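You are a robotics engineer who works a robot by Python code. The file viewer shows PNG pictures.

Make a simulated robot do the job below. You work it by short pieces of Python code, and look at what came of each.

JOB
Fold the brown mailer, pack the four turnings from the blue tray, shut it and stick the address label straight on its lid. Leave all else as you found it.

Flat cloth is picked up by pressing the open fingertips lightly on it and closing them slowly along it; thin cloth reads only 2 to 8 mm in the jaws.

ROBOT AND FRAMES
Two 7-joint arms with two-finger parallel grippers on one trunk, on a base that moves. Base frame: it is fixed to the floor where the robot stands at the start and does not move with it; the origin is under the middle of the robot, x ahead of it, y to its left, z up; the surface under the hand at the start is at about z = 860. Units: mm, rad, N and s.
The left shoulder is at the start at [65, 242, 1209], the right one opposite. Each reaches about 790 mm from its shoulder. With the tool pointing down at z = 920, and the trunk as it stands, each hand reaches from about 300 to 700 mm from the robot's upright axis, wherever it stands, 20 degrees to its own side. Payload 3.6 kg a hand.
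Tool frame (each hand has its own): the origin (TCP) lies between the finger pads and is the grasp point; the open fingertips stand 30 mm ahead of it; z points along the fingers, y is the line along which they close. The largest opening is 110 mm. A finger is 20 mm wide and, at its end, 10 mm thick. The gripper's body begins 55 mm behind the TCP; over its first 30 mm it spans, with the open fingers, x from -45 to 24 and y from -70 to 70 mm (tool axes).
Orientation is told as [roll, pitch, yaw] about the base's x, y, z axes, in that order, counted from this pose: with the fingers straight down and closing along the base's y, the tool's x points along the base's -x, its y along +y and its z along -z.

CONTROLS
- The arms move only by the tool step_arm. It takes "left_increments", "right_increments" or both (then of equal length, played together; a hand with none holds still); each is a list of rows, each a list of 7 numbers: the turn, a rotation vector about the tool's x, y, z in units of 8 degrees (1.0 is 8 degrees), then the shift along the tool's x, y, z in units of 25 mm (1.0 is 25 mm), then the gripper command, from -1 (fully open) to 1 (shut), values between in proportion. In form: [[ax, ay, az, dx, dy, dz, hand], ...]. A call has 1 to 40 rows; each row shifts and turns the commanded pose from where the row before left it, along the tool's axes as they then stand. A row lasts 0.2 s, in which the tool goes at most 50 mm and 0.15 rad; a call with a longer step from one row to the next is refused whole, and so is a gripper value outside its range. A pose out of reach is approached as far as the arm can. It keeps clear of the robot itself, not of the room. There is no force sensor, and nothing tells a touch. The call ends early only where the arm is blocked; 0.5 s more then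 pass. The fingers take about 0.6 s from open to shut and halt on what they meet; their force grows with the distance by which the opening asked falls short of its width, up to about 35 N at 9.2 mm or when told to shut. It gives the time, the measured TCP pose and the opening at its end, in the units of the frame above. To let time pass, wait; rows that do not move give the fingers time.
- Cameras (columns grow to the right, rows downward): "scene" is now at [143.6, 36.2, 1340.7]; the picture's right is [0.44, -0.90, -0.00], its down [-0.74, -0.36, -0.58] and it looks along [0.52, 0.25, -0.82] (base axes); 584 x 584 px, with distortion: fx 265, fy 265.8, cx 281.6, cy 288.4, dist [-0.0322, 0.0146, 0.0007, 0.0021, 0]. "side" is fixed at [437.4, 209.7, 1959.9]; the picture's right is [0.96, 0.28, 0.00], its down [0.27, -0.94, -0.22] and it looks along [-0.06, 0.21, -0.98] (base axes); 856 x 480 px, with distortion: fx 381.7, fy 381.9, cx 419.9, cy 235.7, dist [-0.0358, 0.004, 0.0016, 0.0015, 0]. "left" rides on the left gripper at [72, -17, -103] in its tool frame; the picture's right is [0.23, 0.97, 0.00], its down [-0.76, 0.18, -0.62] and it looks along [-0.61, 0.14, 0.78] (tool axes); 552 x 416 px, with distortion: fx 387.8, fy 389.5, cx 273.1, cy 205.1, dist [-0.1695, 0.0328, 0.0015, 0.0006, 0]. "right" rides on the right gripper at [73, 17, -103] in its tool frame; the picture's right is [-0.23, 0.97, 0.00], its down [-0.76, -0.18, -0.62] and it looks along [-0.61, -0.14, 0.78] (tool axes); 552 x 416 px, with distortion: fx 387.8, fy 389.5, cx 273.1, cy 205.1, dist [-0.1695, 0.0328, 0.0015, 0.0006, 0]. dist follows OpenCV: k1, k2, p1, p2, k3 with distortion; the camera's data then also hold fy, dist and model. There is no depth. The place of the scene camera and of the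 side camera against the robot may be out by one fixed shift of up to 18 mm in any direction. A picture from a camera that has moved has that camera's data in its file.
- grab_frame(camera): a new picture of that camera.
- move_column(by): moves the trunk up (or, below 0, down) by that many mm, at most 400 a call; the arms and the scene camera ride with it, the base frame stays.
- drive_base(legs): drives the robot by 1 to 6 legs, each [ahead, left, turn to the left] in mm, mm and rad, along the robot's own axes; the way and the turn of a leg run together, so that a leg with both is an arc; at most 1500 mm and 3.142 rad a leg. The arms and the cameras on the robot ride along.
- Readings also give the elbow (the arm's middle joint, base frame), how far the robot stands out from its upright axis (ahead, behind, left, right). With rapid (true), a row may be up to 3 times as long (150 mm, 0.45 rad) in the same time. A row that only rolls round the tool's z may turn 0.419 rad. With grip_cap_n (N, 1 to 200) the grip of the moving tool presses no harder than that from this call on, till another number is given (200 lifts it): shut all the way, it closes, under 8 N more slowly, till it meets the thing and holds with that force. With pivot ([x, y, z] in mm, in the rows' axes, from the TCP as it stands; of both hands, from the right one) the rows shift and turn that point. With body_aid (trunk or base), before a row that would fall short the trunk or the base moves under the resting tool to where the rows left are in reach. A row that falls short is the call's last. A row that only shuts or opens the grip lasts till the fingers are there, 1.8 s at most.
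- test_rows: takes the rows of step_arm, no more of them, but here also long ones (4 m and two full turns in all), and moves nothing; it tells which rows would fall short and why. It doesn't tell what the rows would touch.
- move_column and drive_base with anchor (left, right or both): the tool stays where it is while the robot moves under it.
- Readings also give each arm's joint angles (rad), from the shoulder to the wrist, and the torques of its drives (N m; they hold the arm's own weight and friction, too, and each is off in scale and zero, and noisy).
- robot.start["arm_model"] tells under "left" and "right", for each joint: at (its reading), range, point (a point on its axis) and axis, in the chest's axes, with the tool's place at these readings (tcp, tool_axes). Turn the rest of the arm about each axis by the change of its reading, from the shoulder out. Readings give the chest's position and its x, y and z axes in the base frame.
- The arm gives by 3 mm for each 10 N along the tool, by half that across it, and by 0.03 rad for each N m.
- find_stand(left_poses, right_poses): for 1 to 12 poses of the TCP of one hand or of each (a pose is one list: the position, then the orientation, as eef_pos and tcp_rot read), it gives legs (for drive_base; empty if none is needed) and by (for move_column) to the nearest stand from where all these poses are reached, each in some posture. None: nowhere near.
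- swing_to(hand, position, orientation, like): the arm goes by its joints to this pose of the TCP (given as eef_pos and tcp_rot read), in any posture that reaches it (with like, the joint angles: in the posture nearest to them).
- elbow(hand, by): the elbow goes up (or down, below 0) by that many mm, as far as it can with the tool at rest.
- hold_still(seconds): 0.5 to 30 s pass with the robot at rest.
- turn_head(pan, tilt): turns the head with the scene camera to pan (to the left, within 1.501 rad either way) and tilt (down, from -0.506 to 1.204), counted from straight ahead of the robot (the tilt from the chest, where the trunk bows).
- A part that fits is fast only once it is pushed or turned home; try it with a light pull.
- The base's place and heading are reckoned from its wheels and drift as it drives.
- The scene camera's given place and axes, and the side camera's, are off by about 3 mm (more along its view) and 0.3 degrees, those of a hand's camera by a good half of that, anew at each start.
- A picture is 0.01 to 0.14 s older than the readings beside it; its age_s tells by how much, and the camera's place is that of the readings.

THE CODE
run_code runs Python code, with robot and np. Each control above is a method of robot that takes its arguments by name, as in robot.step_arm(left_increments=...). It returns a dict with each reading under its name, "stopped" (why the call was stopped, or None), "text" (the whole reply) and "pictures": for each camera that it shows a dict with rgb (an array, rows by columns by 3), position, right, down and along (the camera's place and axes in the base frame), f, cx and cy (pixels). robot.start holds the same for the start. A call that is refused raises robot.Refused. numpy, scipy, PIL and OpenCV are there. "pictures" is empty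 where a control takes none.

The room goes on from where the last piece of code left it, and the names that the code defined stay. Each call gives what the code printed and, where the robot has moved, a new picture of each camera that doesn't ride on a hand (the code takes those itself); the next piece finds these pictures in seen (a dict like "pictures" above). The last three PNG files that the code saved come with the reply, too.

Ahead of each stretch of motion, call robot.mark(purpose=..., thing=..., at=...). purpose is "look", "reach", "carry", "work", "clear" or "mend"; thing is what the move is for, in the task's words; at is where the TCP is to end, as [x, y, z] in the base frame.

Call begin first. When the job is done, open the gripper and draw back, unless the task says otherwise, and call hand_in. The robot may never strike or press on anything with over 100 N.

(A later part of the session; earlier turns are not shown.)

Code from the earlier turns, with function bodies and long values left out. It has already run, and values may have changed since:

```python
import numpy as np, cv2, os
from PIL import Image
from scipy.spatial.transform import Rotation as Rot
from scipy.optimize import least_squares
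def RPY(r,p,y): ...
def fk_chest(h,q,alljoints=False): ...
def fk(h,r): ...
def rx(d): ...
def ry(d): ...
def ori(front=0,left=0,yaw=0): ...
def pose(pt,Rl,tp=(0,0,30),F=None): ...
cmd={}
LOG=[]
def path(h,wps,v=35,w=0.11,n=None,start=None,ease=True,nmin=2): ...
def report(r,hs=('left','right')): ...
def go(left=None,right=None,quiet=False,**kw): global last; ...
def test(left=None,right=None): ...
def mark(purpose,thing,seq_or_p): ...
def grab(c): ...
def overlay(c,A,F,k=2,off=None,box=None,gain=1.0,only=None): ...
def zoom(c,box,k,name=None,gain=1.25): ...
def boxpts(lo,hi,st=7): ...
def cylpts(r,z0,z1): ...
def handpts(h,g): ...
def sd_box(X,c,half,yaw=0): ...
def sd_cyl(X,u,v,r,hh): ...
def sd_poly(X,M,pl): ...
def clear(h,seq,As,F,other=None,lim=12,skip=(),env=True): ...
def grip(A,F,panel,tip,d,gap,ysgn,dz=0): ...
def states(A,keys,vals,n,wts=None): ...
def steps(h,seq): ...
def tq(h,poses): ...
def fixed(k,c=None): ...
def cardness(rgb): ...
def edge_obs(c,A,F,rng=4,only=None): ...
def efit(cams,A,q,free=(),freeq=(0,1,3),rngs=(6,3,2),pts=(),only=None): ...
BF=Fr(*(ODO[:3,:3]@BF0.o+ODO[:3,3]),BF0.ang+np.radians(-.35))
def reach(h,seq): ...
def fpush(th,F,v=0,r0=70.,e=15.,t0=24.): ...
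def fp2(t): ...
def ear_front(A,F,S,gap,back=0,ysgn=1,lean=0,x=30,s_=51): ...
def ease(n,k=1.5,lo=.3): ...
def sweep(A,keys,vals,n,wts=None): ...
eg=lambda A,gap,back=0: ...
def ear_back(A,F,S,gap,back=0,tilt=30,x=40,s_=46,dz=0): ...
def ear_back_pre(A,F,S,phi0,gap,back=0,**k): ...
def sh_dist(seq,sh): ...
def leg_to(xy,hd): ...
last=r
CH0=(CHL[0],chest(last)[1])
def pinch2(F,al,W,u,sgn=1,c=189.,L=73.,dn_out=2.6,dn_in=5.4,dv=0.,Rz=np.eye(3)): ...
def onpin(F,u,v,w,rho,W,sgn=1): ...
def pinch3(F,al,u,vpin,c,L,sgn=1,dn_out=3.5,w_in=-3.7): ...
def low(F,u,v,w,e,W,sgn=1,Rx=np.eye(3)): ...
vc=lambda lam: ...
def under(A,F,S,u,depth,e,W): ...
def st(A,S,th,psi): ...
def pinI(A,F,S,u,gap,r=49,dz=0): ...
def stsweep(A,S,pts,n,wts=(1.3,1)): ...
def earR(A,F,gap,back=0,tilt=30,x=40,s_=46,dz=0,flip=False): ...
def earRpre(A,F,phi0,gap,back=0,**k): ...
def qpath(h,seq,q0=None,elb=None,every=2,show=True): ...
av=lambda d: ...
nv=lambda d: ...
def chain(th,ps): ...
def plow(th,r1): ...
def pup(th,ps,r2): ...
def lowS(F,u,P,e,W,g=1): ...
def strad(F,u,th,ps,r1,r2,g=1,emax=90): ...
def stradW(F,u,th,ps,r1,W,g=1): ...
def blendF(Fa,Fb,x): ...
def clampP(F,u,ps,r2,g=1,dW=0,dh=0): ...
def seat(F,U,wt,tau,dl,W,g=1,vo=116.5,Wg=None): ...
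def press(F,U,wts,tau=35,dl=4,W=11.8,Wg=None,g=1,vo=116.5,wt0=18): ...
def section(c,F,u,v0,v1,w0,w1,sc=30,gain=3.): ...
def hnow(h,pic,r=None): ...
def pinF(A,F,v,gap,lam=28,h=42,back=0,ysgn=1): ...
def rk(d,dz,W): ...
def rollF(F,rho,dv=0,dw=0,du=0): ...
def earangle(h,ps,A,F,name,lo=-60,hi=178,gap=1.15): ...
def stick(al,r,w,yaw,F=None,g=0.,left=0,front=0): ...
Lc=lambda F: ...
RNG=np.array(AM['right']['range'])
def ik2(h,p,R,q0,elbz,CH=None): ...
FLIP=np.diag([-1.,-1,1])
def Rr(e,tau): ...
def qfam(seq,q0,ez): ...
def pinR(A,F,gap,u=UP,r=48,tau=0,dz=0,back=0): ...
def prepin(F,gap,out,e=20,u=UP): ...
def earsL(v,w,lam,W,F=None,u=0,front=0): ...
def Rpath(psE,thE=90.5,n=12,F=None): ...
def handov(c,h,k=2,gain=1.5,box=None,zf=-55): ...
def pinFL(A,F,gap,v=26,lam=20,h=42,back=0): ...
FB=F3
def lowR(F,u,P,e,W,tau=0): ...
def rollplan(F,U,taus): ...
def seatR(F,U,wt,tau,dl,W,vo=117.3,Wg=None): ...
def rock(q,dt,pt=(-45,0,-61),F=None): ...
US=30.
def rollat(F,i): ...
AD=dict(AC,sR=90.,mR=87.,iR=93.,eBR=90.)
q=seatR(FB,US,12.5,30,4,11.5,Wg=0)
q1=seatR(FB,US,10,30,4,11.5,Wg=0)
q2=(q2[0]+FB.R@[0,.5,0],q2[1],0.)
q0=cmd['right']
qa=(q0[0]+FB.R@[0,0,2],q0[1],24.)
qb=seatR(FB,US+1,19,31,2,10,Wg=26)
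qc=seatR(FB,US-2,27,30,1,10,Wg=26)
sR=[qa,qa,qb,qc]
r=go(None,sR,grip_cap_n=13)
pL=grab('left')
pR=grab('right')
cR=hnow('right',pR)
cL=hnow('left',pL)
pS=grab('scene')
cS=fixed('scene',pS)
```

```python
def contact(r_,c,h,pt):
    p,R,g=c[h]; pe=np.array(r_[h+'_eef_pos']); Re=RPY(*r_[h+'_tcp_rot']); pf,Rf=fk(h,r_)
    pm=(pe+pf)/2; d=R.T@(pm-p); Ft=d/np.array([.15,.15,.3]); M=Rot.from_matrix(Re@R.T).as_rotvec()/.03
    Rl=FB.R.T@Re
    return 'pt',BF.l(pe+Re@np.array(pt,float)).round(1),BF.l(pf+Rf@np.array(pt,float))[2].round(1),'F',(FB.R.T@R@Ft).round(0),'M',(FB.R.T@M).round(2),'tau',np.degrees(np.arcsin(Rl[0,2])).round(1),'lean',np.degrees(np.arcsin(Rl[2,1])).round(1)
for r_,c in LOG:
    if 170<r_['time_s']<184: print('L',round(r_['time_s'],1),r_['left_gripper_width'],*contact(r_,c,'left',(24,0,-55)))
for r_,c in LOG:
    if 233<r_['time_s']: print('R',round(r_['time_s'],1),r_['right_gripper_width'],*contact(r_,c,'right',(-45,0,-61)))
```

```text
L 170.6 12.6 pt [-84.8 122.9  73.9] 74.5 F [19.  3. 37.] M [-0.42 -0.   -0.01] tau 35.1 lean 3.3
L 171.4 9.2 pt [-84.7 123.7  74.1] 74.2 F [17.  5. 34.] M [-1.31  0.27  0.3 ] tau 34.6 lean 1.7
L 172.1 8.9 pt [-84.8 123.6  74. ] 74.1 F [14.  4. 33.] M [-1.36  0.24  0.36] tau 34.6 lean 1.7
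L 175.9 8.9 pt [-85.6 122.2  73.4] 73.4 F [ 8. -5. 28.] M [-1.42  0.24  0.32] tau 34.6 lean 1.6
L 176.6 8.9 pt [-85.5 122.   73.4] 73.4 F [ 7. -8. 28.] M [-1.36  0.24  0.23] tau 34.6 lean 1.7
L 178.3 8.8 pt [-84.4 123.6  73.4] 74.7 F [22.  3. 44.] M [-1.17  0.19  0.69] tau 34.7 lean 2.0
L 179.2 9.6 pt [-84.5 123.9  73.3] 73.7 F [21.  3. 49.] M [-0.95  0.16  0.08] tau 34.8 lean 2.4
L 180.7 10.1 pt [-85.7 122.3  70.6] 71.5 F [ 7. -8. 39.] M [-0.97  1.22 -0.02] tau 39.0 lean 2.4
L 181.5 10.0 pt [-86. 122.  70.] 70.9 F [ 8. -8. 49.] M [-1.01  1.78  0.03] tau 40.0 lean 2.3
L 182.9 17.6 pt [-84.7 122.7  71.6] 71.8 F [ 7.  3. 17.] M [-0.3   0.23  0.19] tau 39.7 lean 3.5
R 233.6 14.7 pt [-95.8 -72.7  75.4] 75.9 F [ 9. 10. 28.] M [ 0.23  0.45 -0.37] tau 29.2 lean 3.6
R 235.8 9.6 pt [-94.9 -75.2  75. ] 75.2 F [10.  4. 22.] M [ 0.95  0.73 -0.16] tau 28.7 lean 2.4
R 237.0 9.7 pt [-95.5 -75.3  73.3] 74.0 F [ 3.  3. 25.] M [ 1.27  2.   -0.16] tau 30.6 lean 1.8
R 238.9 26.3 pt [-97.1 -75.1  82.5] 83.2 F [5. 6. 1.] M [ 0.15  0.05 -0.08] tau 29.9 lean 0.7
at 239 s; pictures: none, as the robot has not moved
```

```python
def loaded(q,Fw,pt):
    "commanded pose that leaves the hand at q while the world pushes it with Fw at tool point pt"
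    p,R,g=q; Ft=R.T@Fw; d=R@(Ft*np.array([.15,.15,.3])); M=np.cross(R@np.array(pt,float),Fw)/1000
    return (p-d,Rot.from_rotvec(-.03*M).as_matrix()@R,g)
BP=np.array([-45,0,-61.]); US=34.
def atblock(h,tau,dl=4,W=10.,g=0.):
    p,R,_=seatR(FB,US,17,tau,dl,W,vo=116.8); return (p+np.array([0,0,h-BF.l(p+R@BP)[2]]),R,g)
up=np.array([0,0,1.])
sA=[atblock(79,30.5,2.5,g=16.),atblock(77,30.5,3.5),atblock(76,30.5,4),atblock(76,30.5,4),atblock(76,30.5,4),atblock(76,30.5,4)]
sB=[loaded(atblock(h,t),f*up,BP) for h,t,f in ((74.5,30.5,10),(73,30.5,22),(72,30.5,34),(71.5,30.5,44),(71.3,31.5,48),(71.3,32.5,48),(71.3,32.5,48))]
print([FB.l(p+30*R[:,2]).round(1).tolist() for p,R,g in sA+sB], FB.l(atblock(71.3,30.5)[0]+30*atblock(71.3,30.5)[1][:,2]).round(1))
print(steps('right',sA+sB)); t_=test(None,sA+sB)
if 'every row' in t_['text']:
    mark('mend','right inner wall of the mailer',sB)
    r=go(None,sA+sB,grip_cap_n=14); report(r,['left']); print(*contact(*LOG[-1],'right',BP))
    pL=grab('left'); pR=grab('right'); cR=hnow('right',pR); cL=hnow('left',pL); pS=grab('scene'); cS=fixed('scene',pS)
    Image.fromarray(zoom(cR,(180,0,400,260),3,gain=1.5)).save('b.png')
    Image.fromarray(zoom(cL,(320,190,470,300),7,gain=1.9)).save('c.png')
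    Image.fromarray(zoom(cS,(380,330,440,390),14,gain=2.5)).save('a.png')
```

```text
[[34.0, -114.2, 23.8], [34.0, -115.2, 21.8], [34.0, -115.7, 20.9], [34.0, -115.7, 20.9], [34.0, -115.7, 20.9], [34.0, -115.7, 20.9], [35.2, -115.8, 17.1], [36.6, -115.9, 12.9], [38.0, -116.0, 9.1], [39.2, -116.1, 6.4], [39.7, -116.1, 7.0], [39.7, -116.1, 8.6], [39.7, -116.1, 8.6]] [  34.  -115.7   16.2]
(np.float64(0.028), np.float64(6.7))
every row is in reach
t 241.9 rows 13
right cmd tip [ -2.3 -86.8   8.3] | eef-cmd [-1.8  3.4 12.7] fk-cmd [-0.8  3.6 13.7] rot [2.3 4.8 0.6] open 10.3 q [1.976, 0.225, -2.407, 2.087, -2.719, 1.218, 1.831] elbow [-130. -266.  411.]
left cmd tip [-103.6   59.8   42.7] | eef-cmd [-1.9 -0.1  0. ] fk-cmd [-2.8  1.6  0.4] rot [-0.  -0.2  0.5] open 3.0 q [1.007, 0.565, -1.187, 2.18, 1.688, -1.827, 0.489] elbow [-131.  416.  178.]
pt [-93.5 -74.6  70.6] 71.6 F [13. 20. 58.] M [1.12 2.86 0.34] tau 33.4 lean 2.2
at 242 s; pictures: scene, side, b.png, c.png, a.png
```

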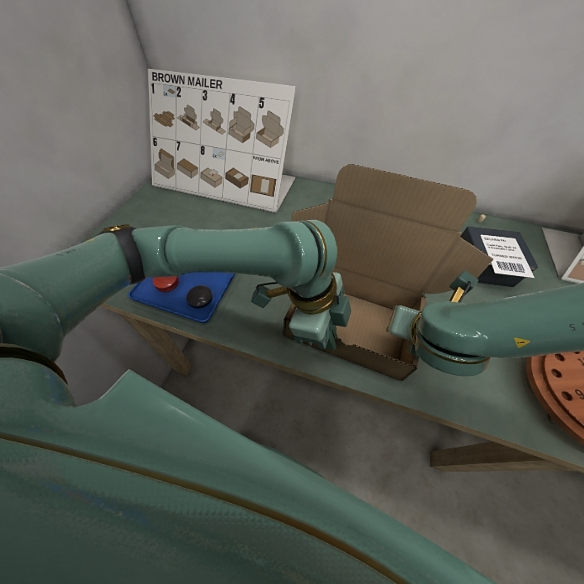

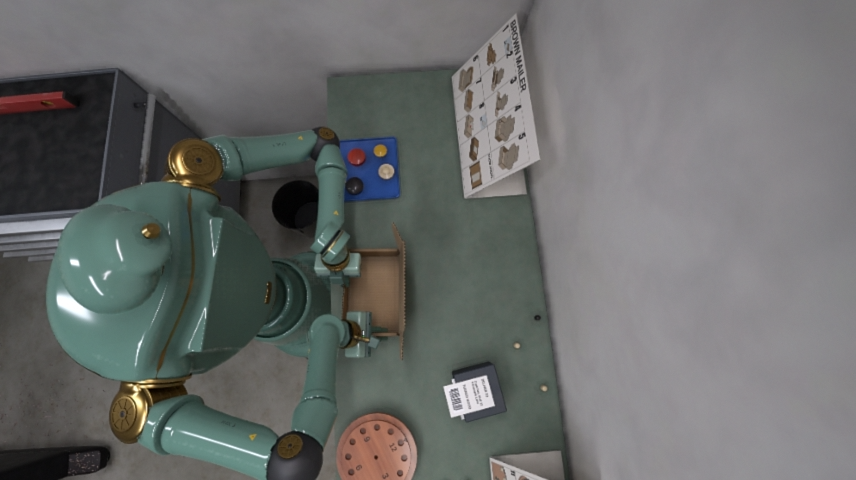

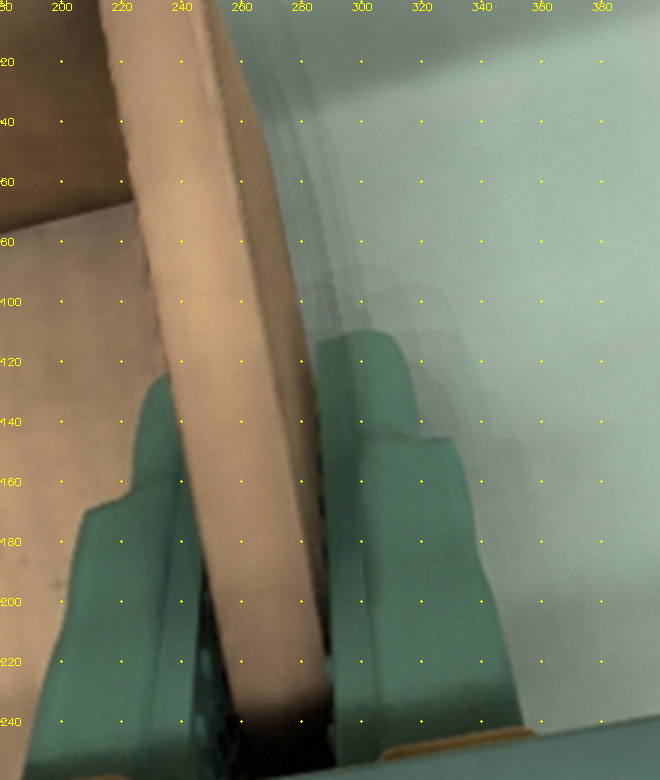

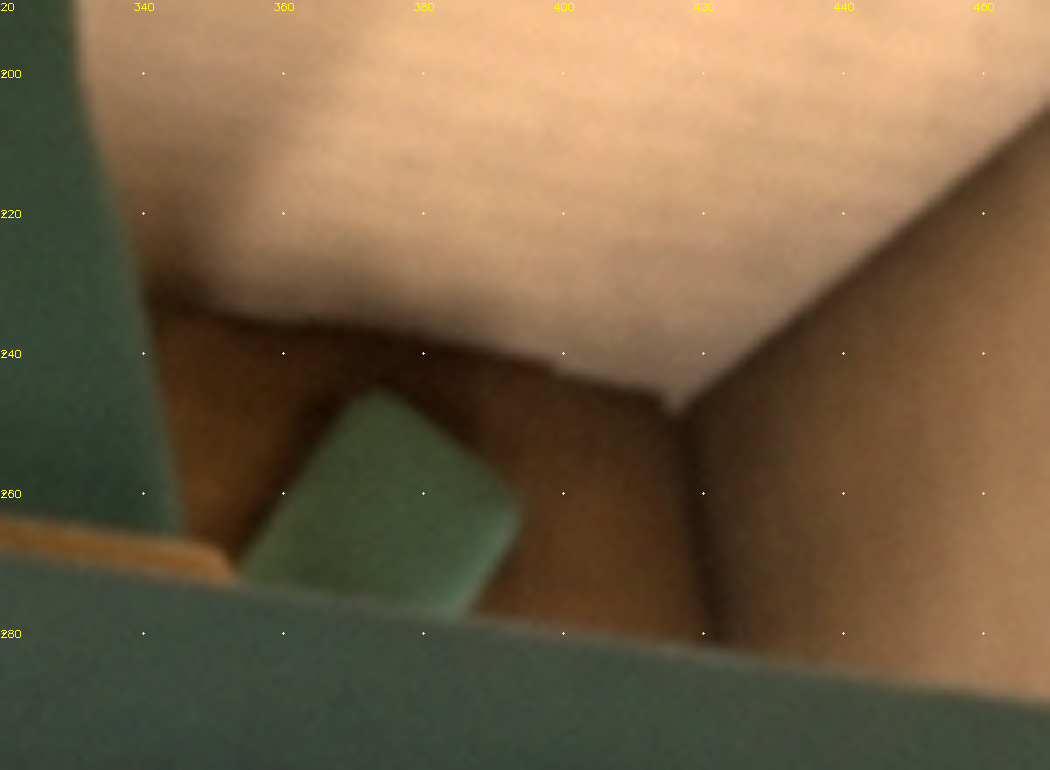

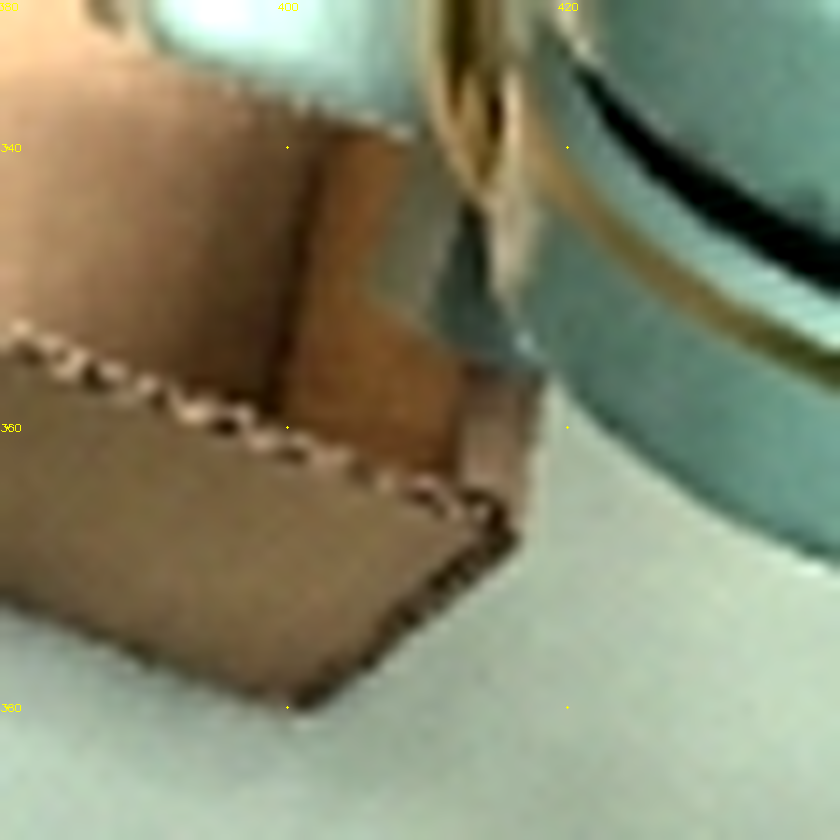

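```python
sR=[loaded(atblock(71.3,32,g=24.),34*up,BP),loaded(atblock(71.5,31.5,g=26.),20*up,BP),loaded(atblock(73,31,3,g=26.),6*up,BP),atblock(80,30.5,1.5,g=26.),atblock(84,30,1,g=26.)]
mark('clear','right side wall of the mailer',sR)
r=go(None,sR,grip_cap_n=14); report(r,['left'])
pL=grab('left'); pR=grab('right'); cR=hnow('right',pR); cL=hnow('left',pL); pS=grab('scene'); cS=fixed('scene',pS)
Image.fromarray(zoom(cR,(180,0,400,260),3,gain=1.5)).save('b.png')
Image.fromarray(zoom(cL,(320,190,470,300),7,gain=1.9)).save('c.png')
Image.fromarray(zoom(cS,(380,330,440,390),14,gain=2.5)).save('a.png')
```

```text
t 243.1 rows 5
right cmd tip [ -7.8 -83.   27.7] | eef-cmd [-0.7 -0.1 -1.6] fk-cmd [-1.  -1.4 -0.5] rot [-0.3  0.2  0. ] open 26.6 q [1.995, 0.267, -2.374, 2.091, -2.609, 1.175, 1.765] elbow [-135. -279.  420.]
left cmd tip [-103.6   59.8   42.7] | eef-cmd [0.1 1.9 0.5] fk-cmd [-0.5  1.2  2.5] rot [-0.3 -0.   0.5] open 3.0 q [1.011, 0.567, -1.183, 2.18, 1.695, -1.827, 0.485] elbow [-133.  415.  181.]
at 243 s; pictures: scene, side, b.png, c.png, a.png
```

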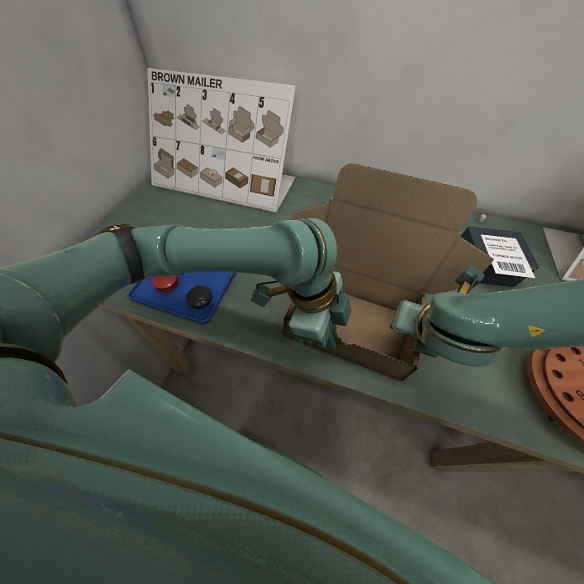

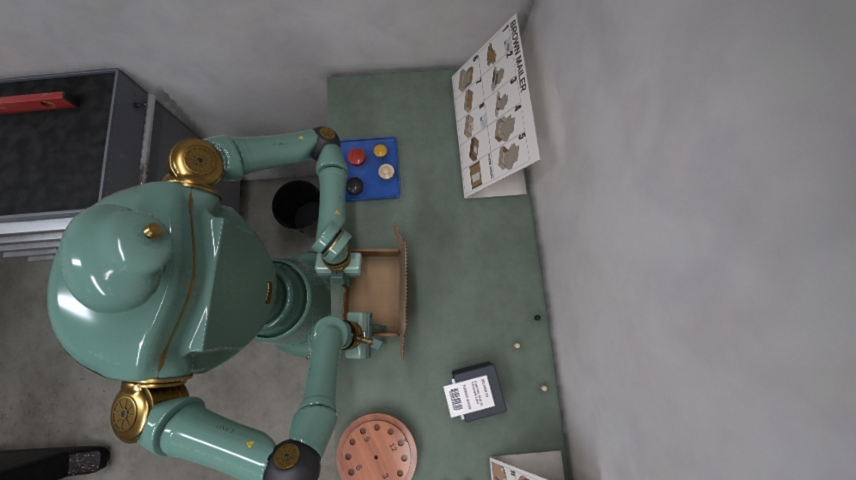

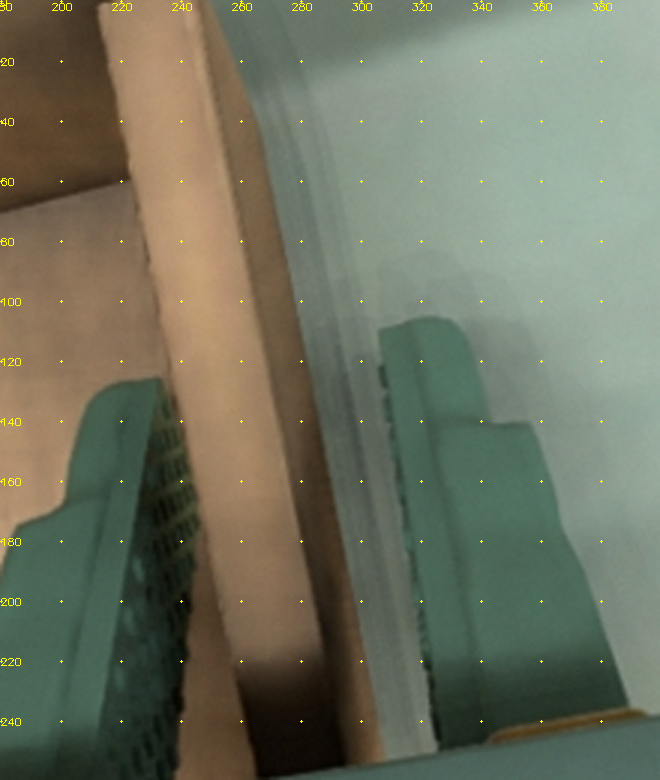

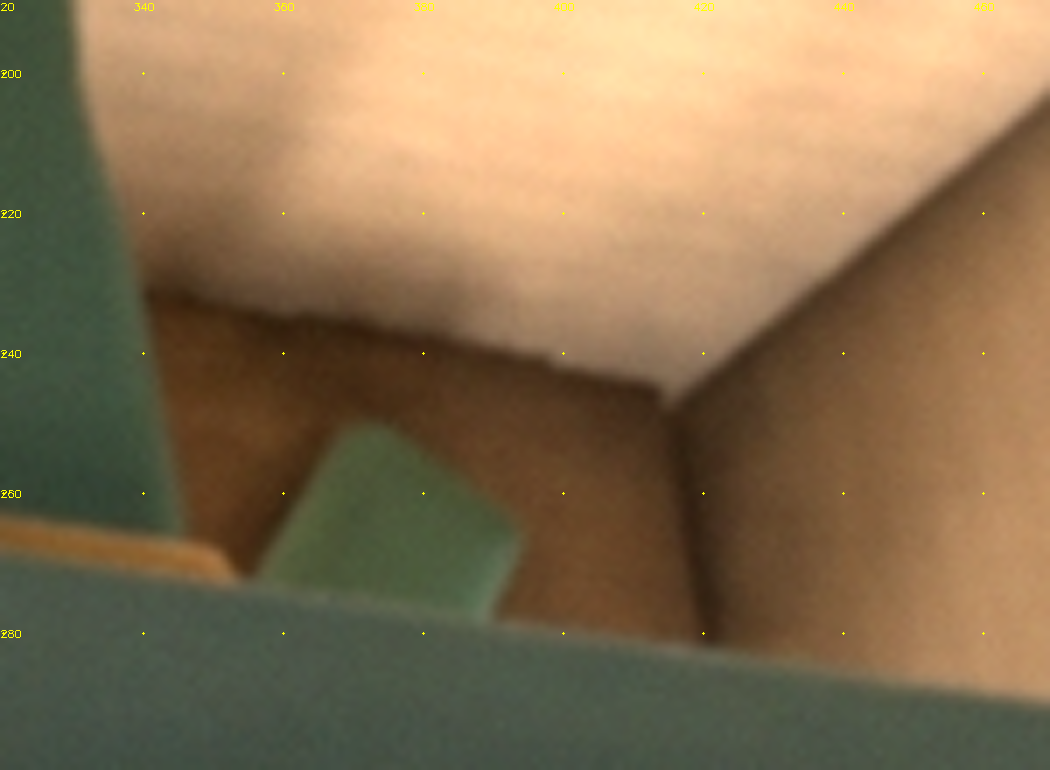

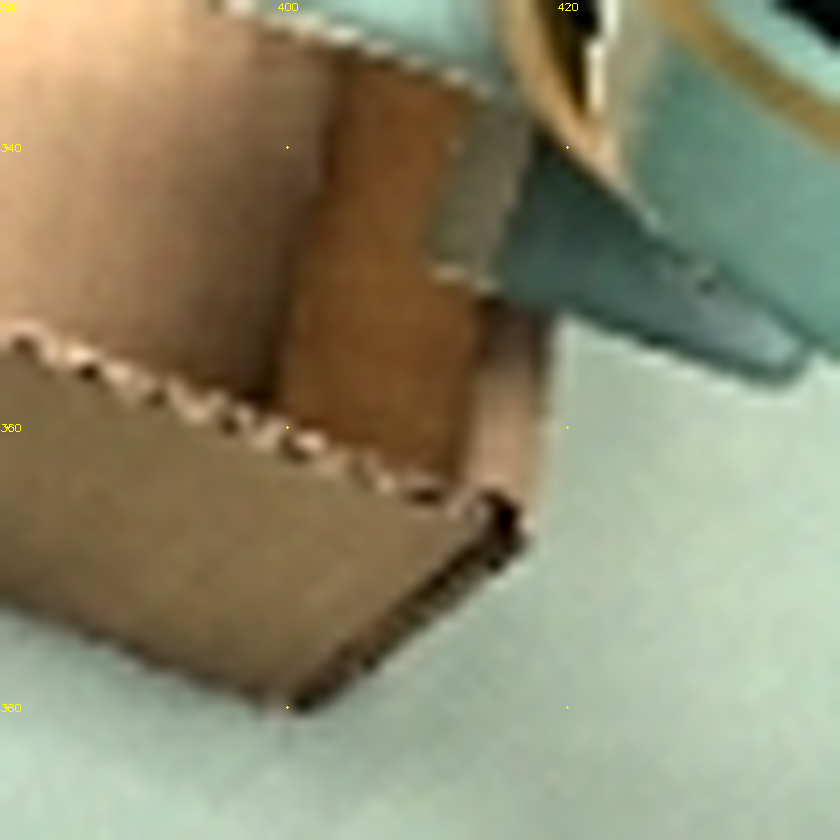

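```python
pD=grab('side'); cD=fixed('side',pD)
AE=dict(AD,B=85.,Ld=0.,dR=0.,dL=22.,Tk=0.,F=90.,eFR=90.)
AE,FE=efit([cS,cD],AE,FB.q,free=['B','Ld','Tk','dR','dL'],freeq=(0,1,3),rngs=(4,3,2))
Image.fromarray(overlay(cS,AE,FE,4,box=(260,150,540,440),gain=1.25)).save('a.png')
Image.fromarray(overlay(cD,AE,FE,6,box=(335,215,420,380),gain=1.4)).save('b.png')
```

```text
{'B': 90.3, 'Ld': -11.9, 'Tk': 9.7, 'dR': 1.6, 'dL': 26.4} frame [-34.   31.5  -0.3  -4.5   0.    0. ] n [89, 194] med 0.32
at 243 s; pictures: a.png, b.png
```

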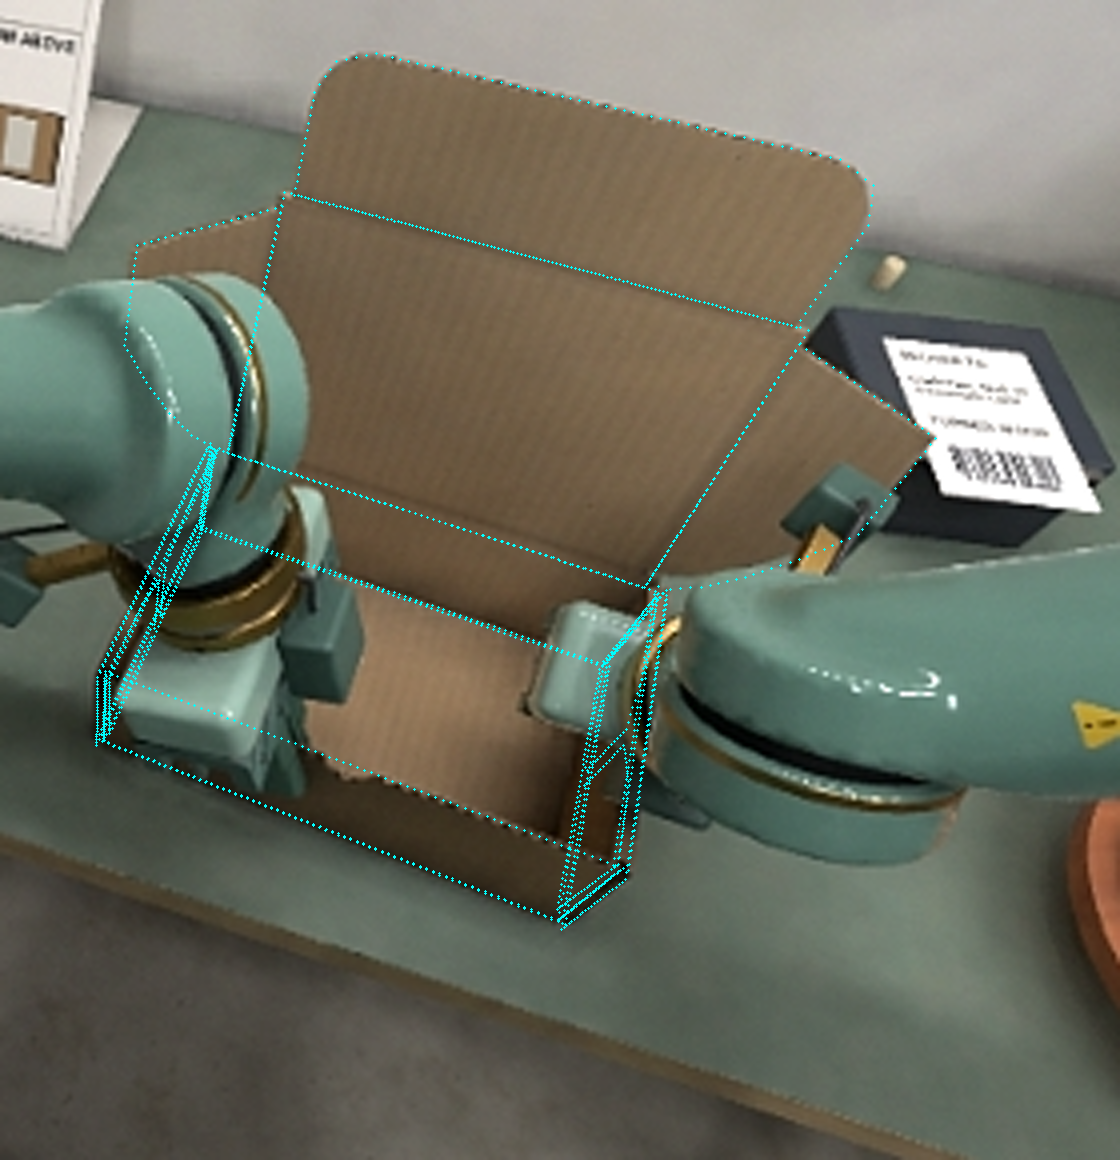

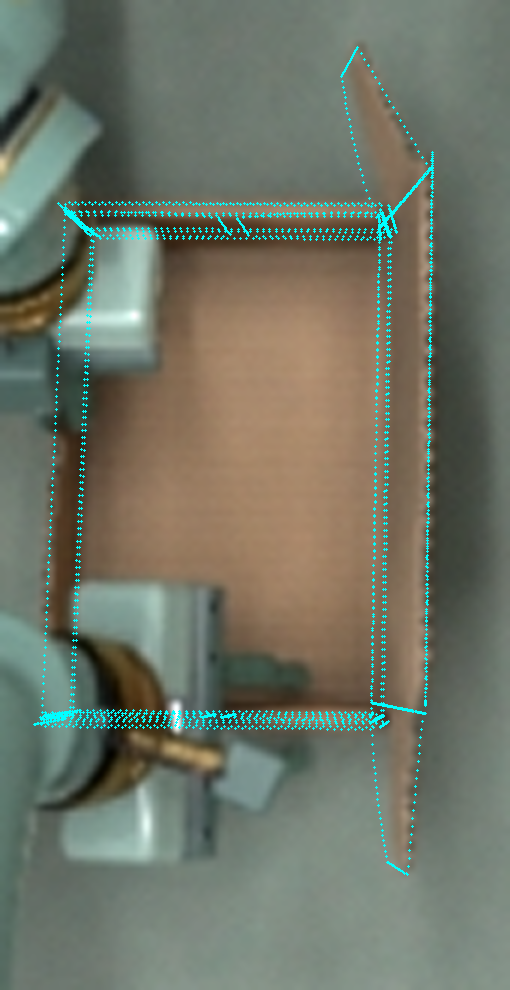

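```python
AE=dict(AD,B=85.,Ld=-1.,dR=0.,dL=22.,Tk=0.,F=90.,eFR=90.)
AE,FE=efit([cS,cD],AE,FB.q,free=['B','dL'],freeq=(0,1,3),rngs=(3,2,2)); FB=FE
Image.fromarray(overlay(cS,AE,FE,4,box=(260,150,540,440),gain=1.25)).save('a.png')
def pinT(A,F,gap,back=0,x=46,v=-62,lam=40):
    d=np.array([np.cos(np.radians(lam)),-np.sin(np.radians(lam))])
    return grip(A,F,'Tk',np.array([x,v])+back*d,d,gap,-1)
print((FB.R.T@pinT(AE,FB,0)[1]).round(2))
p,R,g=cmd['right']
w1=(p-62*R[:,2],R,28.)
w2=(*pose((-5,-128,150),rx(18)@ry(-20)@ori(yaw=-150),F=FB),30.)
w3=(*pose((35,-122,268),rx(36)@ry(-5)@ori(yaw=-108),F=FB),32.)
w4=pinT(AE,FB,32,back=58); w4=(w4[0]-8*FB.R[:,0],w4[1],32.)
sR=path('right',[w1,w2,w3,w4,pinT(AE,FB,32,back=40)],v=30,w=.12); print(len(sR),steps('right',sR))
clear('right',sR,AE,FB,('left',cmd['left']),lim=22)
sP=path('right',[pinT(AE,FB,24)],v=14,start=sR[-1])+[pinT(AE,FB,0)]*2
As=sweep(AE,['Tk'],[[0],[112]],15)+sweep(AE,['Tk'],[[112],[52]],8); sF=[pinT(a,FB,0) for a in As]
clear('right',sF,As,FB,('left',cmd['left']),lim=25,skip=('Tk',)); print(steps('right',sR+sP+sF))
test(None,sR+sP+sF); qpath('right',sR+sP+sF,every=4);
```

```text
{'B': 84.4, 'dL': 21.1} frame [-34.6  31.4  -0.3  -4.3   0.    0. ] n [89, 132] med 0.51
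[[ 0.07  0.99 -0.09]
 [ 0.77  0.    0.64]
 [ 0.64 -0.12 -0.76]]
20 (np.float64(0.104), np.float64(30.2))
right clear: {'f+/sR': (5.9, 1), 'f+/mR': (5.9, 1), 'f+/eBR': (9.0, 1), 'f-/iR': (11.1, 0), 'f-/mR': (11.8, 0), 'f+/iR': (11.9, 1), 'f+/eFR': (12.1, 1), 'f-/eBR': (14.1, 0), 'body/mR': (16.6, 0), 'body/iR': (16.6, 0), 'body/sR': (16.8, 0), 'f-/sR': (17.1, 0), 'f+/Tk': (17.5, 19), 'f-/Tk': (17.5, 19), 'f-/eFR': (17.7, 0), 'body/eFR': (19.2, 0)}
right clear: {}
(np.float64(0.144), np.float64(30.2))
every row is in reach
0 [ 2.03  0.28 -2.36  2.13 -2.6   1.19  1.77] 0.0 [-138. -281.  427.]
4 [ 2.25  0.46 -2.32  2.32 -2.41  1.05  1.54] 0.0 [-183. -329.  481.]
8 [ 2.42  0.69 -2.35  2.29 -1.85  0.73  0.76] 0.0 [-244. -388.  499.]
12 [ 2.36  0.84 -2.13  2.09 -1.33  0.89 -0.23] 0.0 [-263. -419.  473.]
16 [ 2.2   0.73 -1.92  1.63 -1.05  1.29 -1.08] 0.0 [-223. -393.  459.]
20 [ 2.09  0.54 -1.88  1.33 -1.01  1.44 -1.37] 0.0 [-178. -348.  447.]
24 [ 2.04  0.51 -1.88  1.37 -1.    1.34 -1.31] 0.0 [-170. -341.  436.]
28 [ 2.09  0.62 -1.88  1.63 -1.1   1.06 -1.17] 0.0 [-193. -369.  442.]
32 [ 2.15  0.8  -1.98  2.13 -1.93  0.56 -0.47] 0.0 [-233. -411.  440.]
36 [ 1.64  0.92 -1.74  2.38 -3.25  0.81 -0.11] 0.0 [-243. -436.  331.]
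40 [ 1.15  0.9  -1.62  2.25 -4.33  0.83  0.07] 0.0 [-267. -427.  233.]
44 [ 1.43  0.92 -1.72  2.37 -3.77  0.86 -0.05] 0.0 [-251. -435.  287.]
48 [ 1.97  0.87 -1.87  2.27 -2.54  0.66 -0.2 ] 0.0 [-236. -426.  398.]
49 [ 2.03  0.85 -1.89  2.22 -2.31  0.63 -0.29] 0.0 [-235. -422.  413.]
at 243 s; pictures: scene, side, a.png
```

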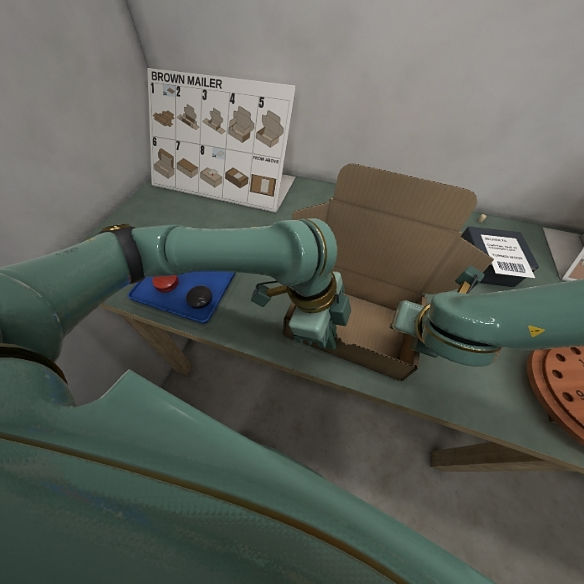

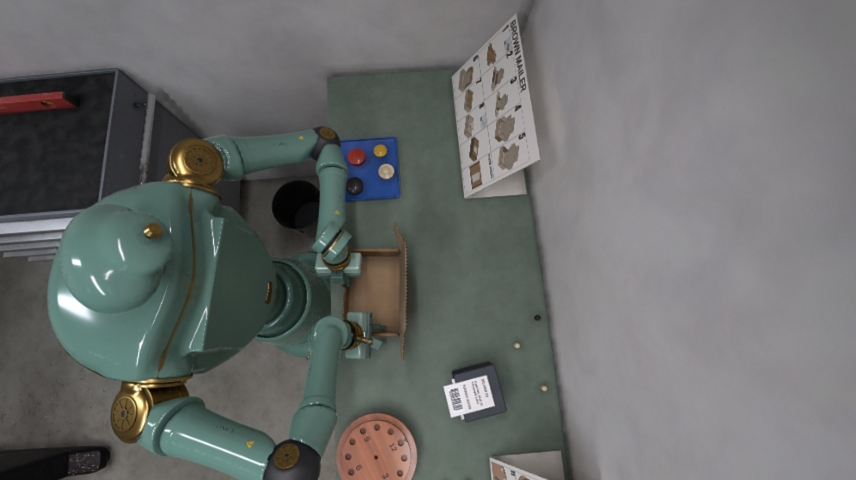

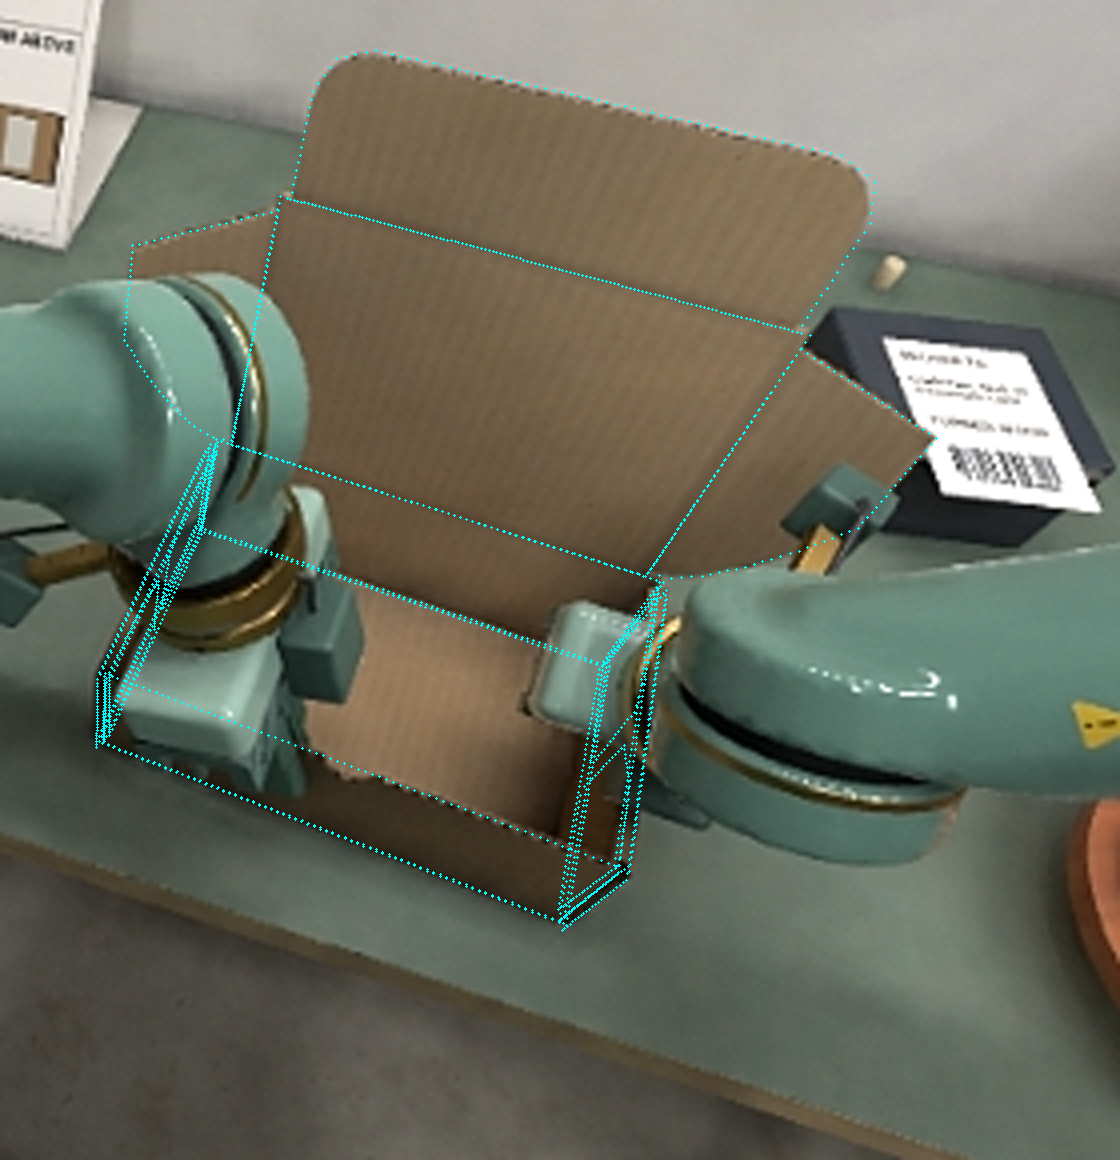

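```python
Ak=[dict(AE,Tk=t) for t in (0,15,30,45,60,75,90,100,112)]
for lam,x_,v_ in ((55,44,-76),(70,38,-81),(85,36,-81)):
    sq=[pinT(a,FB,0,x=x_,v=v_,lam=lam) for a in Ak]
    for ez in (260,330,400):
        Q=qfam(sq,[1.9,.8,-1.8,1.4,-.8,1.4,-1.4],ez); print(lam,ez,'q5',Q[:,4].round(1).tolist(),'q6',Q[:,5].round(1).tolist(),'q7',Q[[0,-1],6].round(1).tolist())
    clear('right',sq,Ak,FB,('left',cmd['left']),lim=25,skip=('Tk',))
```

```text
55 260 q5 [-1.8, -1.7, -1.7, -1.8, -2.0, -2.3, -3.5, -4.5, -5.0] q6 [1.8, 1.5, 1.2, 0.9, 0.7, 0.4, 0.2, 0.3, 0.5] q7 [-1.3, 0.9]
55 330 q5 [-1.3, -1.3, -1.4, -1.5, -1.9, -3.1, -4.3, -4.6, -4.9] q6 [1.4, 1.2, 0.9, 0.6, 0.4, 0.2, 0.4, 0.6, 0.9] q7 [-1.3, 0.8]
55 400 q5 [-0.8, -0.9, -1.0, -1.1, -2.3, -4.1, -4.5, -4.7, -4.9] q6 [1.2, 0.9, 0.6, 0.3, 0.1, 0.3, 0.7, 1.0, 1.3] q7 [-1.4, 0.7]
right clear: {}
70 260 q5 [-1.3, -1.2, -1.2, -1.2, -1.1, -0.8, -0.3, 0.0, 0.3] q6 [1.4, 1.2, 1.0, 0.8, 0.6, 0.4, 0.4, 0.4, 0.5] q7 [-1.4, -4.3]
70 330 q5 [-0.8, -0.8, -0.7, -0.6, -0.4, 0.1, 0.6, 0.7, 0.8] q6 [1.2, 1.0, 0.8, 0.6, 0.4, 0.4, 0.5, 0.6, 0.7] q7 [-1.5, -4.8]
70 400 q5 [-0.3, -0.2, -0.1, 0.1, 0.5, 0.8, 1.0, 1.0, 1.0] q6 [1.1, 0.9, 0.7, 0.5, 0.5, 0.6, 0.7, 0.9, 1.1] q7 [-1.8, -5.1]
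right clear: {'body/dR': (18.4, 8), 'f-/Ld': (21.8, 8)}
85 260 q5 [-0.8, -0.7, -0.7, -0.6, -0.6, -0.5, -0.4, -0.3, -0.3] q6 [1.1, 1.1, 1.0, 0.9, 0.9, 0.9, 0.8, 0.9, 0.9] q7 [-1.6, -3.9]
85 330 q5 [-0.2, -0.2, -0.2, -0.1, -0.0, 0.0, 0.1, 0.2, 0.2] q6 [1.1, 1.0, 0.9, 0.9, 0.9, 0.9, 0.9, 0.9, 1.0] q7 [-2.0, -4.4]
85 400 q5 [0.2, 0.2, 0.3, 0.3, 0.4, 0.5, 0.5, 0.6, 0.6] q6 [1.2, 1.1, 1.1, 1.0, 1.0, 1.0, 1.1, 1.1, 1.2] q7 [-2.3, -4.8]
right clear: {'body/dR': (1.4, 8), 'f-/Ld': (19.4, 8), 'f-/dR': (19.8, 8), 'f+/Ld': (23.1, 8), 'f+/dR': (25.0, 8)}
at 243 s; pictures: none, as the robot has not moved
```

```python
def pinD(A,F,S,gap,back=0,x=98,y=42,beta=40,dz=0):
    g=1 if S=='L' else -1; d=np.array([np.cos(np.radians(beta)),g*np.sin(np.radians(beta))])
    return grip(A,F,'d'+S,np.array([x,g*y])+back*d,d,gap,-g,dz)
def qfamh(h,seq,q0,ez):
    q=np.array(q0,float); o=[]
    for p,R,g in seq:
        q,e,el=ik2(h,p,R,q,ez); o.append(np.r_[q,e])
    return np.array(o)
At=dict(AE,Tk=47.)
Ad=[dict(At,dL=max(21,f),dR=f,Ld=l,B=b) for f,l,b in ((0,-1,84.4),(25,-1,84.4),(50,0,85),(75,5,86),(94,14,88),(94,30,89),(94,42,89),(94,54,89))]
for beta in (30,40):
    sRr=[pinD(a,FB,'R',0,beta=beta) for a in Ad]; sLl=[pinD(a,FB,'L',0,beta=beta) for a in Ad]
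    clear('right',sRr,Ad,FB,('left',sLl),lim=25,skip=('dR',)); reach('right',sRr); reach('left',sLl)
    for ez in (220,320):
        for h,sq in (('right',sRr),('left',sLl)):
            Q=qfamh(h,sq,[1.4,.8,-1.3,1.5,2.2,-1.6,-.3],ez); print(beta,ez,h,'q5',Q[:,4].round(1).tolist(),'q6',Q[:,5].round(1).tolist(),'q7',Q[:,6].round(1).tolist(),'q4',Q[-1,3].round(2),'q2',Q[-1,1].round(2),'err',Q[:,7].max().round(1))
print(BF.l(sRr[-1][0]).round(0),(BF.R.T@sRr[-1][1]).round(2))
print({k:v for k,v in last.items() if 'out' in k or 'stand' in k}); print(last['text'][-1200:])
```

```text
right clear: {'body/Tk': (3.8, 7), 'f-/mR': (14.8, 7), 'f-/iR': (14.8, 7), 'f-/sR': (15.8, 7), 'f+/mR': (17.5, 7), 'f+/iR': (17.5, 7), 'f-/F': (18.5, 7), 'f+/F': (19.3, 7), 'f-/eFR': (19.4, 7), 'f+/sR': (21.3, 7), 'f+/eFR': (23.0, 7)}
right wrist-shoulder 248 5 486 0
left wrist-shoulder 234 5 412 0
30 220 right q5 [2.4, 2.1, 1.9, 1.7, 1.7, 1.2, 1.1, 1.0] q6 [-2.4, -2.1, -2.1, -2.3, -2.7, -2.7, -2.9, -3.1] q7 [0.2, 0.5, 1.1, 1.9, 2.6, 2.8, 3.2, 3.5] q4 2.32 q2 0.39 err 0.6
30 220 left q5 [2.2, 2.1, 1.9, 1.8, 1.8, 1.5, 1.2, 0.8] q6 [-2.1, -2.1, -2.1, -2.4, -2.8, -3.0, -3.1, -3.1] q7 [0.5, 0.6, 1.2, 2.0, 2.8, 3.2, 3.3, 3.3] q4 2.35 q2 0.49 err 1.2
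30 320 right q5 [2.4, 2.1, 1.8, 1.6, 1.6, 1.3, 1.7, 2.2] q6 [-1.7, -1.5, -1.6, -1.8, -2.2, -2.5, -3.1, -3.1] q7 [-0.3, 0.3, 1.0, 1.8, 2.6, 3.1, 4.0, 4.8] q4 2.32 q2 -0.47 err 0.5
30 320 left q5 [2.2, 2.1, 1.8, 1.6, 1.6, 1.5, 2.0, 2.3] q6 [-1.5, -1.5, -1.6, -1.9, -2.3, -2.7, -3.1, -3.1] q7 [0.2, 0.3, 1.0, 1.9, 2.7, 3.3, 4.3, 5.0] q4 2.35 q2 -0.5 err 0.9
right clear: {'f-/F': (11.0, 7), 'f+/F': (11.8, 7), 'body/Tk': (12.0, 4), 'f-/mR': (12.5, 7), 'f-/sR': (12.6, 7), 'f-/iR': (12.6, 7), 'f-/eFR': (13.5, 7), 'f+/mR': (16.7, 7), 'f+/iR': (16.7, 7), 'f+/eFR': (19.6, 7), 'f+/sR': (21.0, 7)}
right wrist-shoulder 254 5 486 0
left wrist-shoulder 241 5 399 0
40 220 right q5 [2.3, 2.0, 1.7, 1.4, 1.4, 1.1, 1.0, 0.7] q6 [-2.1, -1.8, -1.8, -2.1, -2.6, -2.8, -3.1, -3.1] q7 [-0.1, 0.3, 1.0, 1.8, 2.6, 3.0, 3.4, 3.4] q4 2.2 q2 0.38 err 0.7
40 220 left q5 [2.1, 2.0, 1.7, 1.5, 1.6, 1.3, 0.9, 0.6] q6 [-1.8, -1.7, -1.8, -2.2, -2.8, -3.1, -3.1, -3.1] q7 [0.3, 0.3, 1.0, 1.9, 2.9, 3.3, 3.3, 3.3] q4 2.23 q2 0.47 err 1.2
40 320 right q5 [2.5, 2.1, 1.6, 1.4, 1.4, 1.4, 1.1, 0.7] q6 [-1.5, -1.2, -1.3, -1.7, -2.3, -2.8, -3.1, -3.1] q7 [-0.5, 0.1, 0.9, 1.9, 2.8, 3.5, 3.4, 3.4] q4 2.2 q2 0.38 err 3.0
40 320 left q5 [2.2, 2.1, 1.6, 1.4, 1.5, 1.8, 2.3, 2.5] q6 [-1.3, -1.2, -1.3, -1.8, -2.4, -3.1, -3.1, -3.1] q7 [0.0, 0.1, 1.0, 1.9, 2.9, 4.0, 4.8, 5.2] q4 2.23 q2 -0.72 err 0.9
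[-101.  -65.   96.] [[ 0.06  0.12  0.99]
 [ 0.05  0.99 -0.12]
 [-1.    0.06  0.05]]
{"right joints allow a turn about the tool's z of": [1.745, -5.061], 'stands out': [484.0, 288.0, 456.0, 373.0]}
time_s: 243.1
left_eef_pos: [210.9, 259.5, 932.9]
left_tcp_rot: [-0.008, -0.354, -1.291]
left_gripper_width: 3.0
left_joint angles: [1.011, 0.567, -1.183, 2.18, 1.695, -1.827, 0.485]
left_joint torques: [11.06, 0.15, 5.46, 3.45, -0.11, 0.18, -0.01]
left_elbow: [66.9, 571.9, 1042.6]
right_eef_pos: [337.0, 141.5, 913.6]
right_tcp_rot: [0.026, 0.52, -2.858]
right_gripper_width: 26.6
right_joint angles: [1.995, 0.267, -2.374, 2.091, -2.609, 1.175, 1.765]
right_joint torques: [11.22, 1.3, 2.92, -0.77, -0.22, 0.16, -0.09]
right_elbow: [297.8, -81.6, 1282.0]
right joints allow a turn about the tool's z of: [1.745, -5.061]
trunk travel left (down, up): [-323.0, 440.0]
robot x, y, heading: [-124.4, 132.0, 0.224]
stands out: [484.0, 288.0, 456.0, 373.0]
chest position: [-80.2, 143.0, 1213.0]
chest axes: [[0.9668, 0.2221, -0.1261], [-0.2239, 0.9746, 0.0], [0.1229, 0.0282, 0.992]]
head pan, tilt: [0.45, 0.955]
at 243 s; pictures: none, as the robot has not moved
```

```python
def CHat(du,dv,dz): return (CH0[0]+BF.R@np.array([du,dv,dz]),CH0[1])
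def ikl(h,p,R,q0,CH,wq=3.,qn=None):
    "IK within limits, staying near q0 and away from the ends of the ranges"
    cp,cR=CH; pt=cR.T@(p-cp); Rt=cR.T@R; mid=RNG.mean(1); half=(RNG[:,1]-RNG[:,0])/2
    def f(q):
        a,b=fk_chest(h,q); x=(q-mid)/half
        return np.r_[a-pt,200*Rot.from_matrix(b@Rt.T).as_rotvec(),wq*.2*(q-q0),1.5*x**5]
    r=least_squares(f,np.clip(q0,RNG[:,0]+1e-3,RNG[:,1]-1e-3),bounds=(RNG[:,0],RNG[:,1])); a,b,J=fk_chest(h,r.x,True)
    return r.x,np.abs(r.fun[:6]).max(),BF.l(cp+cR@J[3][0])
def qtrack(h,seq,q0,CH):
    q=np.array(q0,float); o=[]
    for p,R,g in seq:
        q,e,el=ikl(h,p,R,q,CH); o.append(np.r_[q,e,el])
    return np.array(o)
def flipq(s): return (s[0],s[1]@FLIP,s[2])
for du,dz in ((-100,0),(-140,0),(-100,80),(-140,-60),(-170,-60)):
    CH=CHat(du,30,dz)
    for beta,fl in ((38,0),(30,1)):
        sq=[pinD(a,FB,'R',0,beta=beta) for a in Ad]; sq=[flipq(s) for s in sq] if fl else sq
        Q=qtrack('right',sq,[1.5,.6,-1.3,1.,2.2,-1.6,-2.8 if fl else -.3],CH)
        print(du,dz,beta,fl,'err',Q[:,7].round(0).tolist(),'q4',Q[[0,-1],3].round(1),'q5',Q[[0,3,-1],4].round(1),'q6',Q[[0,3,-1],5].round(1),'q7',Q[[0,3,-1],6].round(1),'elb',Q[-1,8:].round(0))
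```

```text
-100 0 38 0 err [0.0, 0.0, 0.0, 0.0, 0.0, 0.0, 0.0, 0.0] q4 [0.6 2. ] q5 [ 2.3  1.4 -0.4] q6 [-2.1 -1.8 -1.7] q7 [-0.5  1.4  2.1] elb [-394. -312.  112.]
-100 0 30 1 err [21.0, 0.0, 0.0, 0.0, 0.0, 0.0, 0.0, 0.0] q4 [0.9 2.1] q5 [ 2.1  1.5 -0.1] q6 [-2.9 -2.  -1.9] q7 [-3.  -1.8 -0.9] elb [-348. -326.  156.]
-140 0 38 0 err [14.0, 25.0, 62.0, 95.0, 114.0, 0.0, 0.0, 0.0] q4 [0.2 1.9] q5 [ 2.1  1.7 -0.4] q6 [-2.1 -1.7 -1.6] q7 [-0.8  0.4  2.1] elb [-409. -304.  122.]
-140 0 30 1 err [51.0, 7.0, 0.0, 0.0, 0.0, 0.0, 0.0, 0.0] q4 [0.9 2. ] q5 [ 1.9  1.4 -0.1] q6 [-2.9 -2.1 -1.7] q7 [-3.  -1.9 -1. ] elb [-387. -315.  148.]
-100 80 38 0 err [0.0, 0.0, 0.0, 0.0, 0.0, 0.0, 0.0, 0.0] q4 [0.5 1.8] q5 [ 2.2  1.1 -0.8] q6 [-2.  -1.7 -1.4] q7 [-0.8  1.2  2.2] elb [-443. -281.  154.]
-100 80 30 1 err [41.0, 6.0, 0.0, 0.0, 0.0, 0.0, 0.0, 0.0] q4 [1.  1.9] q5 [ 2.   1.2 -0.5] q6 [-2.9 -2.  -1.5] q7 [-3. -2. -1.] elb [-417. -299.  173.]
-140 -60 38 0 err [15.0, 23.0, 58.0, 88.0, 106.0, 0.0, 0.0, 0.0] q4 [0.2 2.1] q5 [ 2.1  1.7 -0.2] q6 [-2.2 -1.9 -1.7] q7 [-0.7  0.5  2.1] elb [-384. -316.   90.]
-140 -60 30 1 err [42.0, 0.0, 0.0, 0.0, 0.0, 0.0, 0.0, 0.0] q4 [0.7 2.1] q5 [2.  1.6 0.2] q6 [-2.9 -2.  -1.9] q7 [-3.  -1.8 -0.9] elb [-349. -327.  141.]
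-170 -60 38 0 err [30.0, 7.0, 43.0, 74.0, 94.0, 0.0, 0.0, 0.0] q4 [0.2 2. ] q5 [ 2.1  1.7 -0.2] q6 [-2.  -1.7 -1.6] q7 [-0.7  0.4  2. ] elb [-408. -306.   89.]
-170 -60 30 1 err [67.0, 19.0, 0.0, 0.0, 0.0, 0.0, 0.0, 0.0] q4 [0.7 2. ] q5 [1.9 1.6 0.1] q6 [-2.9 -2.1 -1.7] q7 [-3.  -1.9 -1. ] elb [-380. -319.  132.]
at 243 s; pictures: none, as the robot has not moved
```

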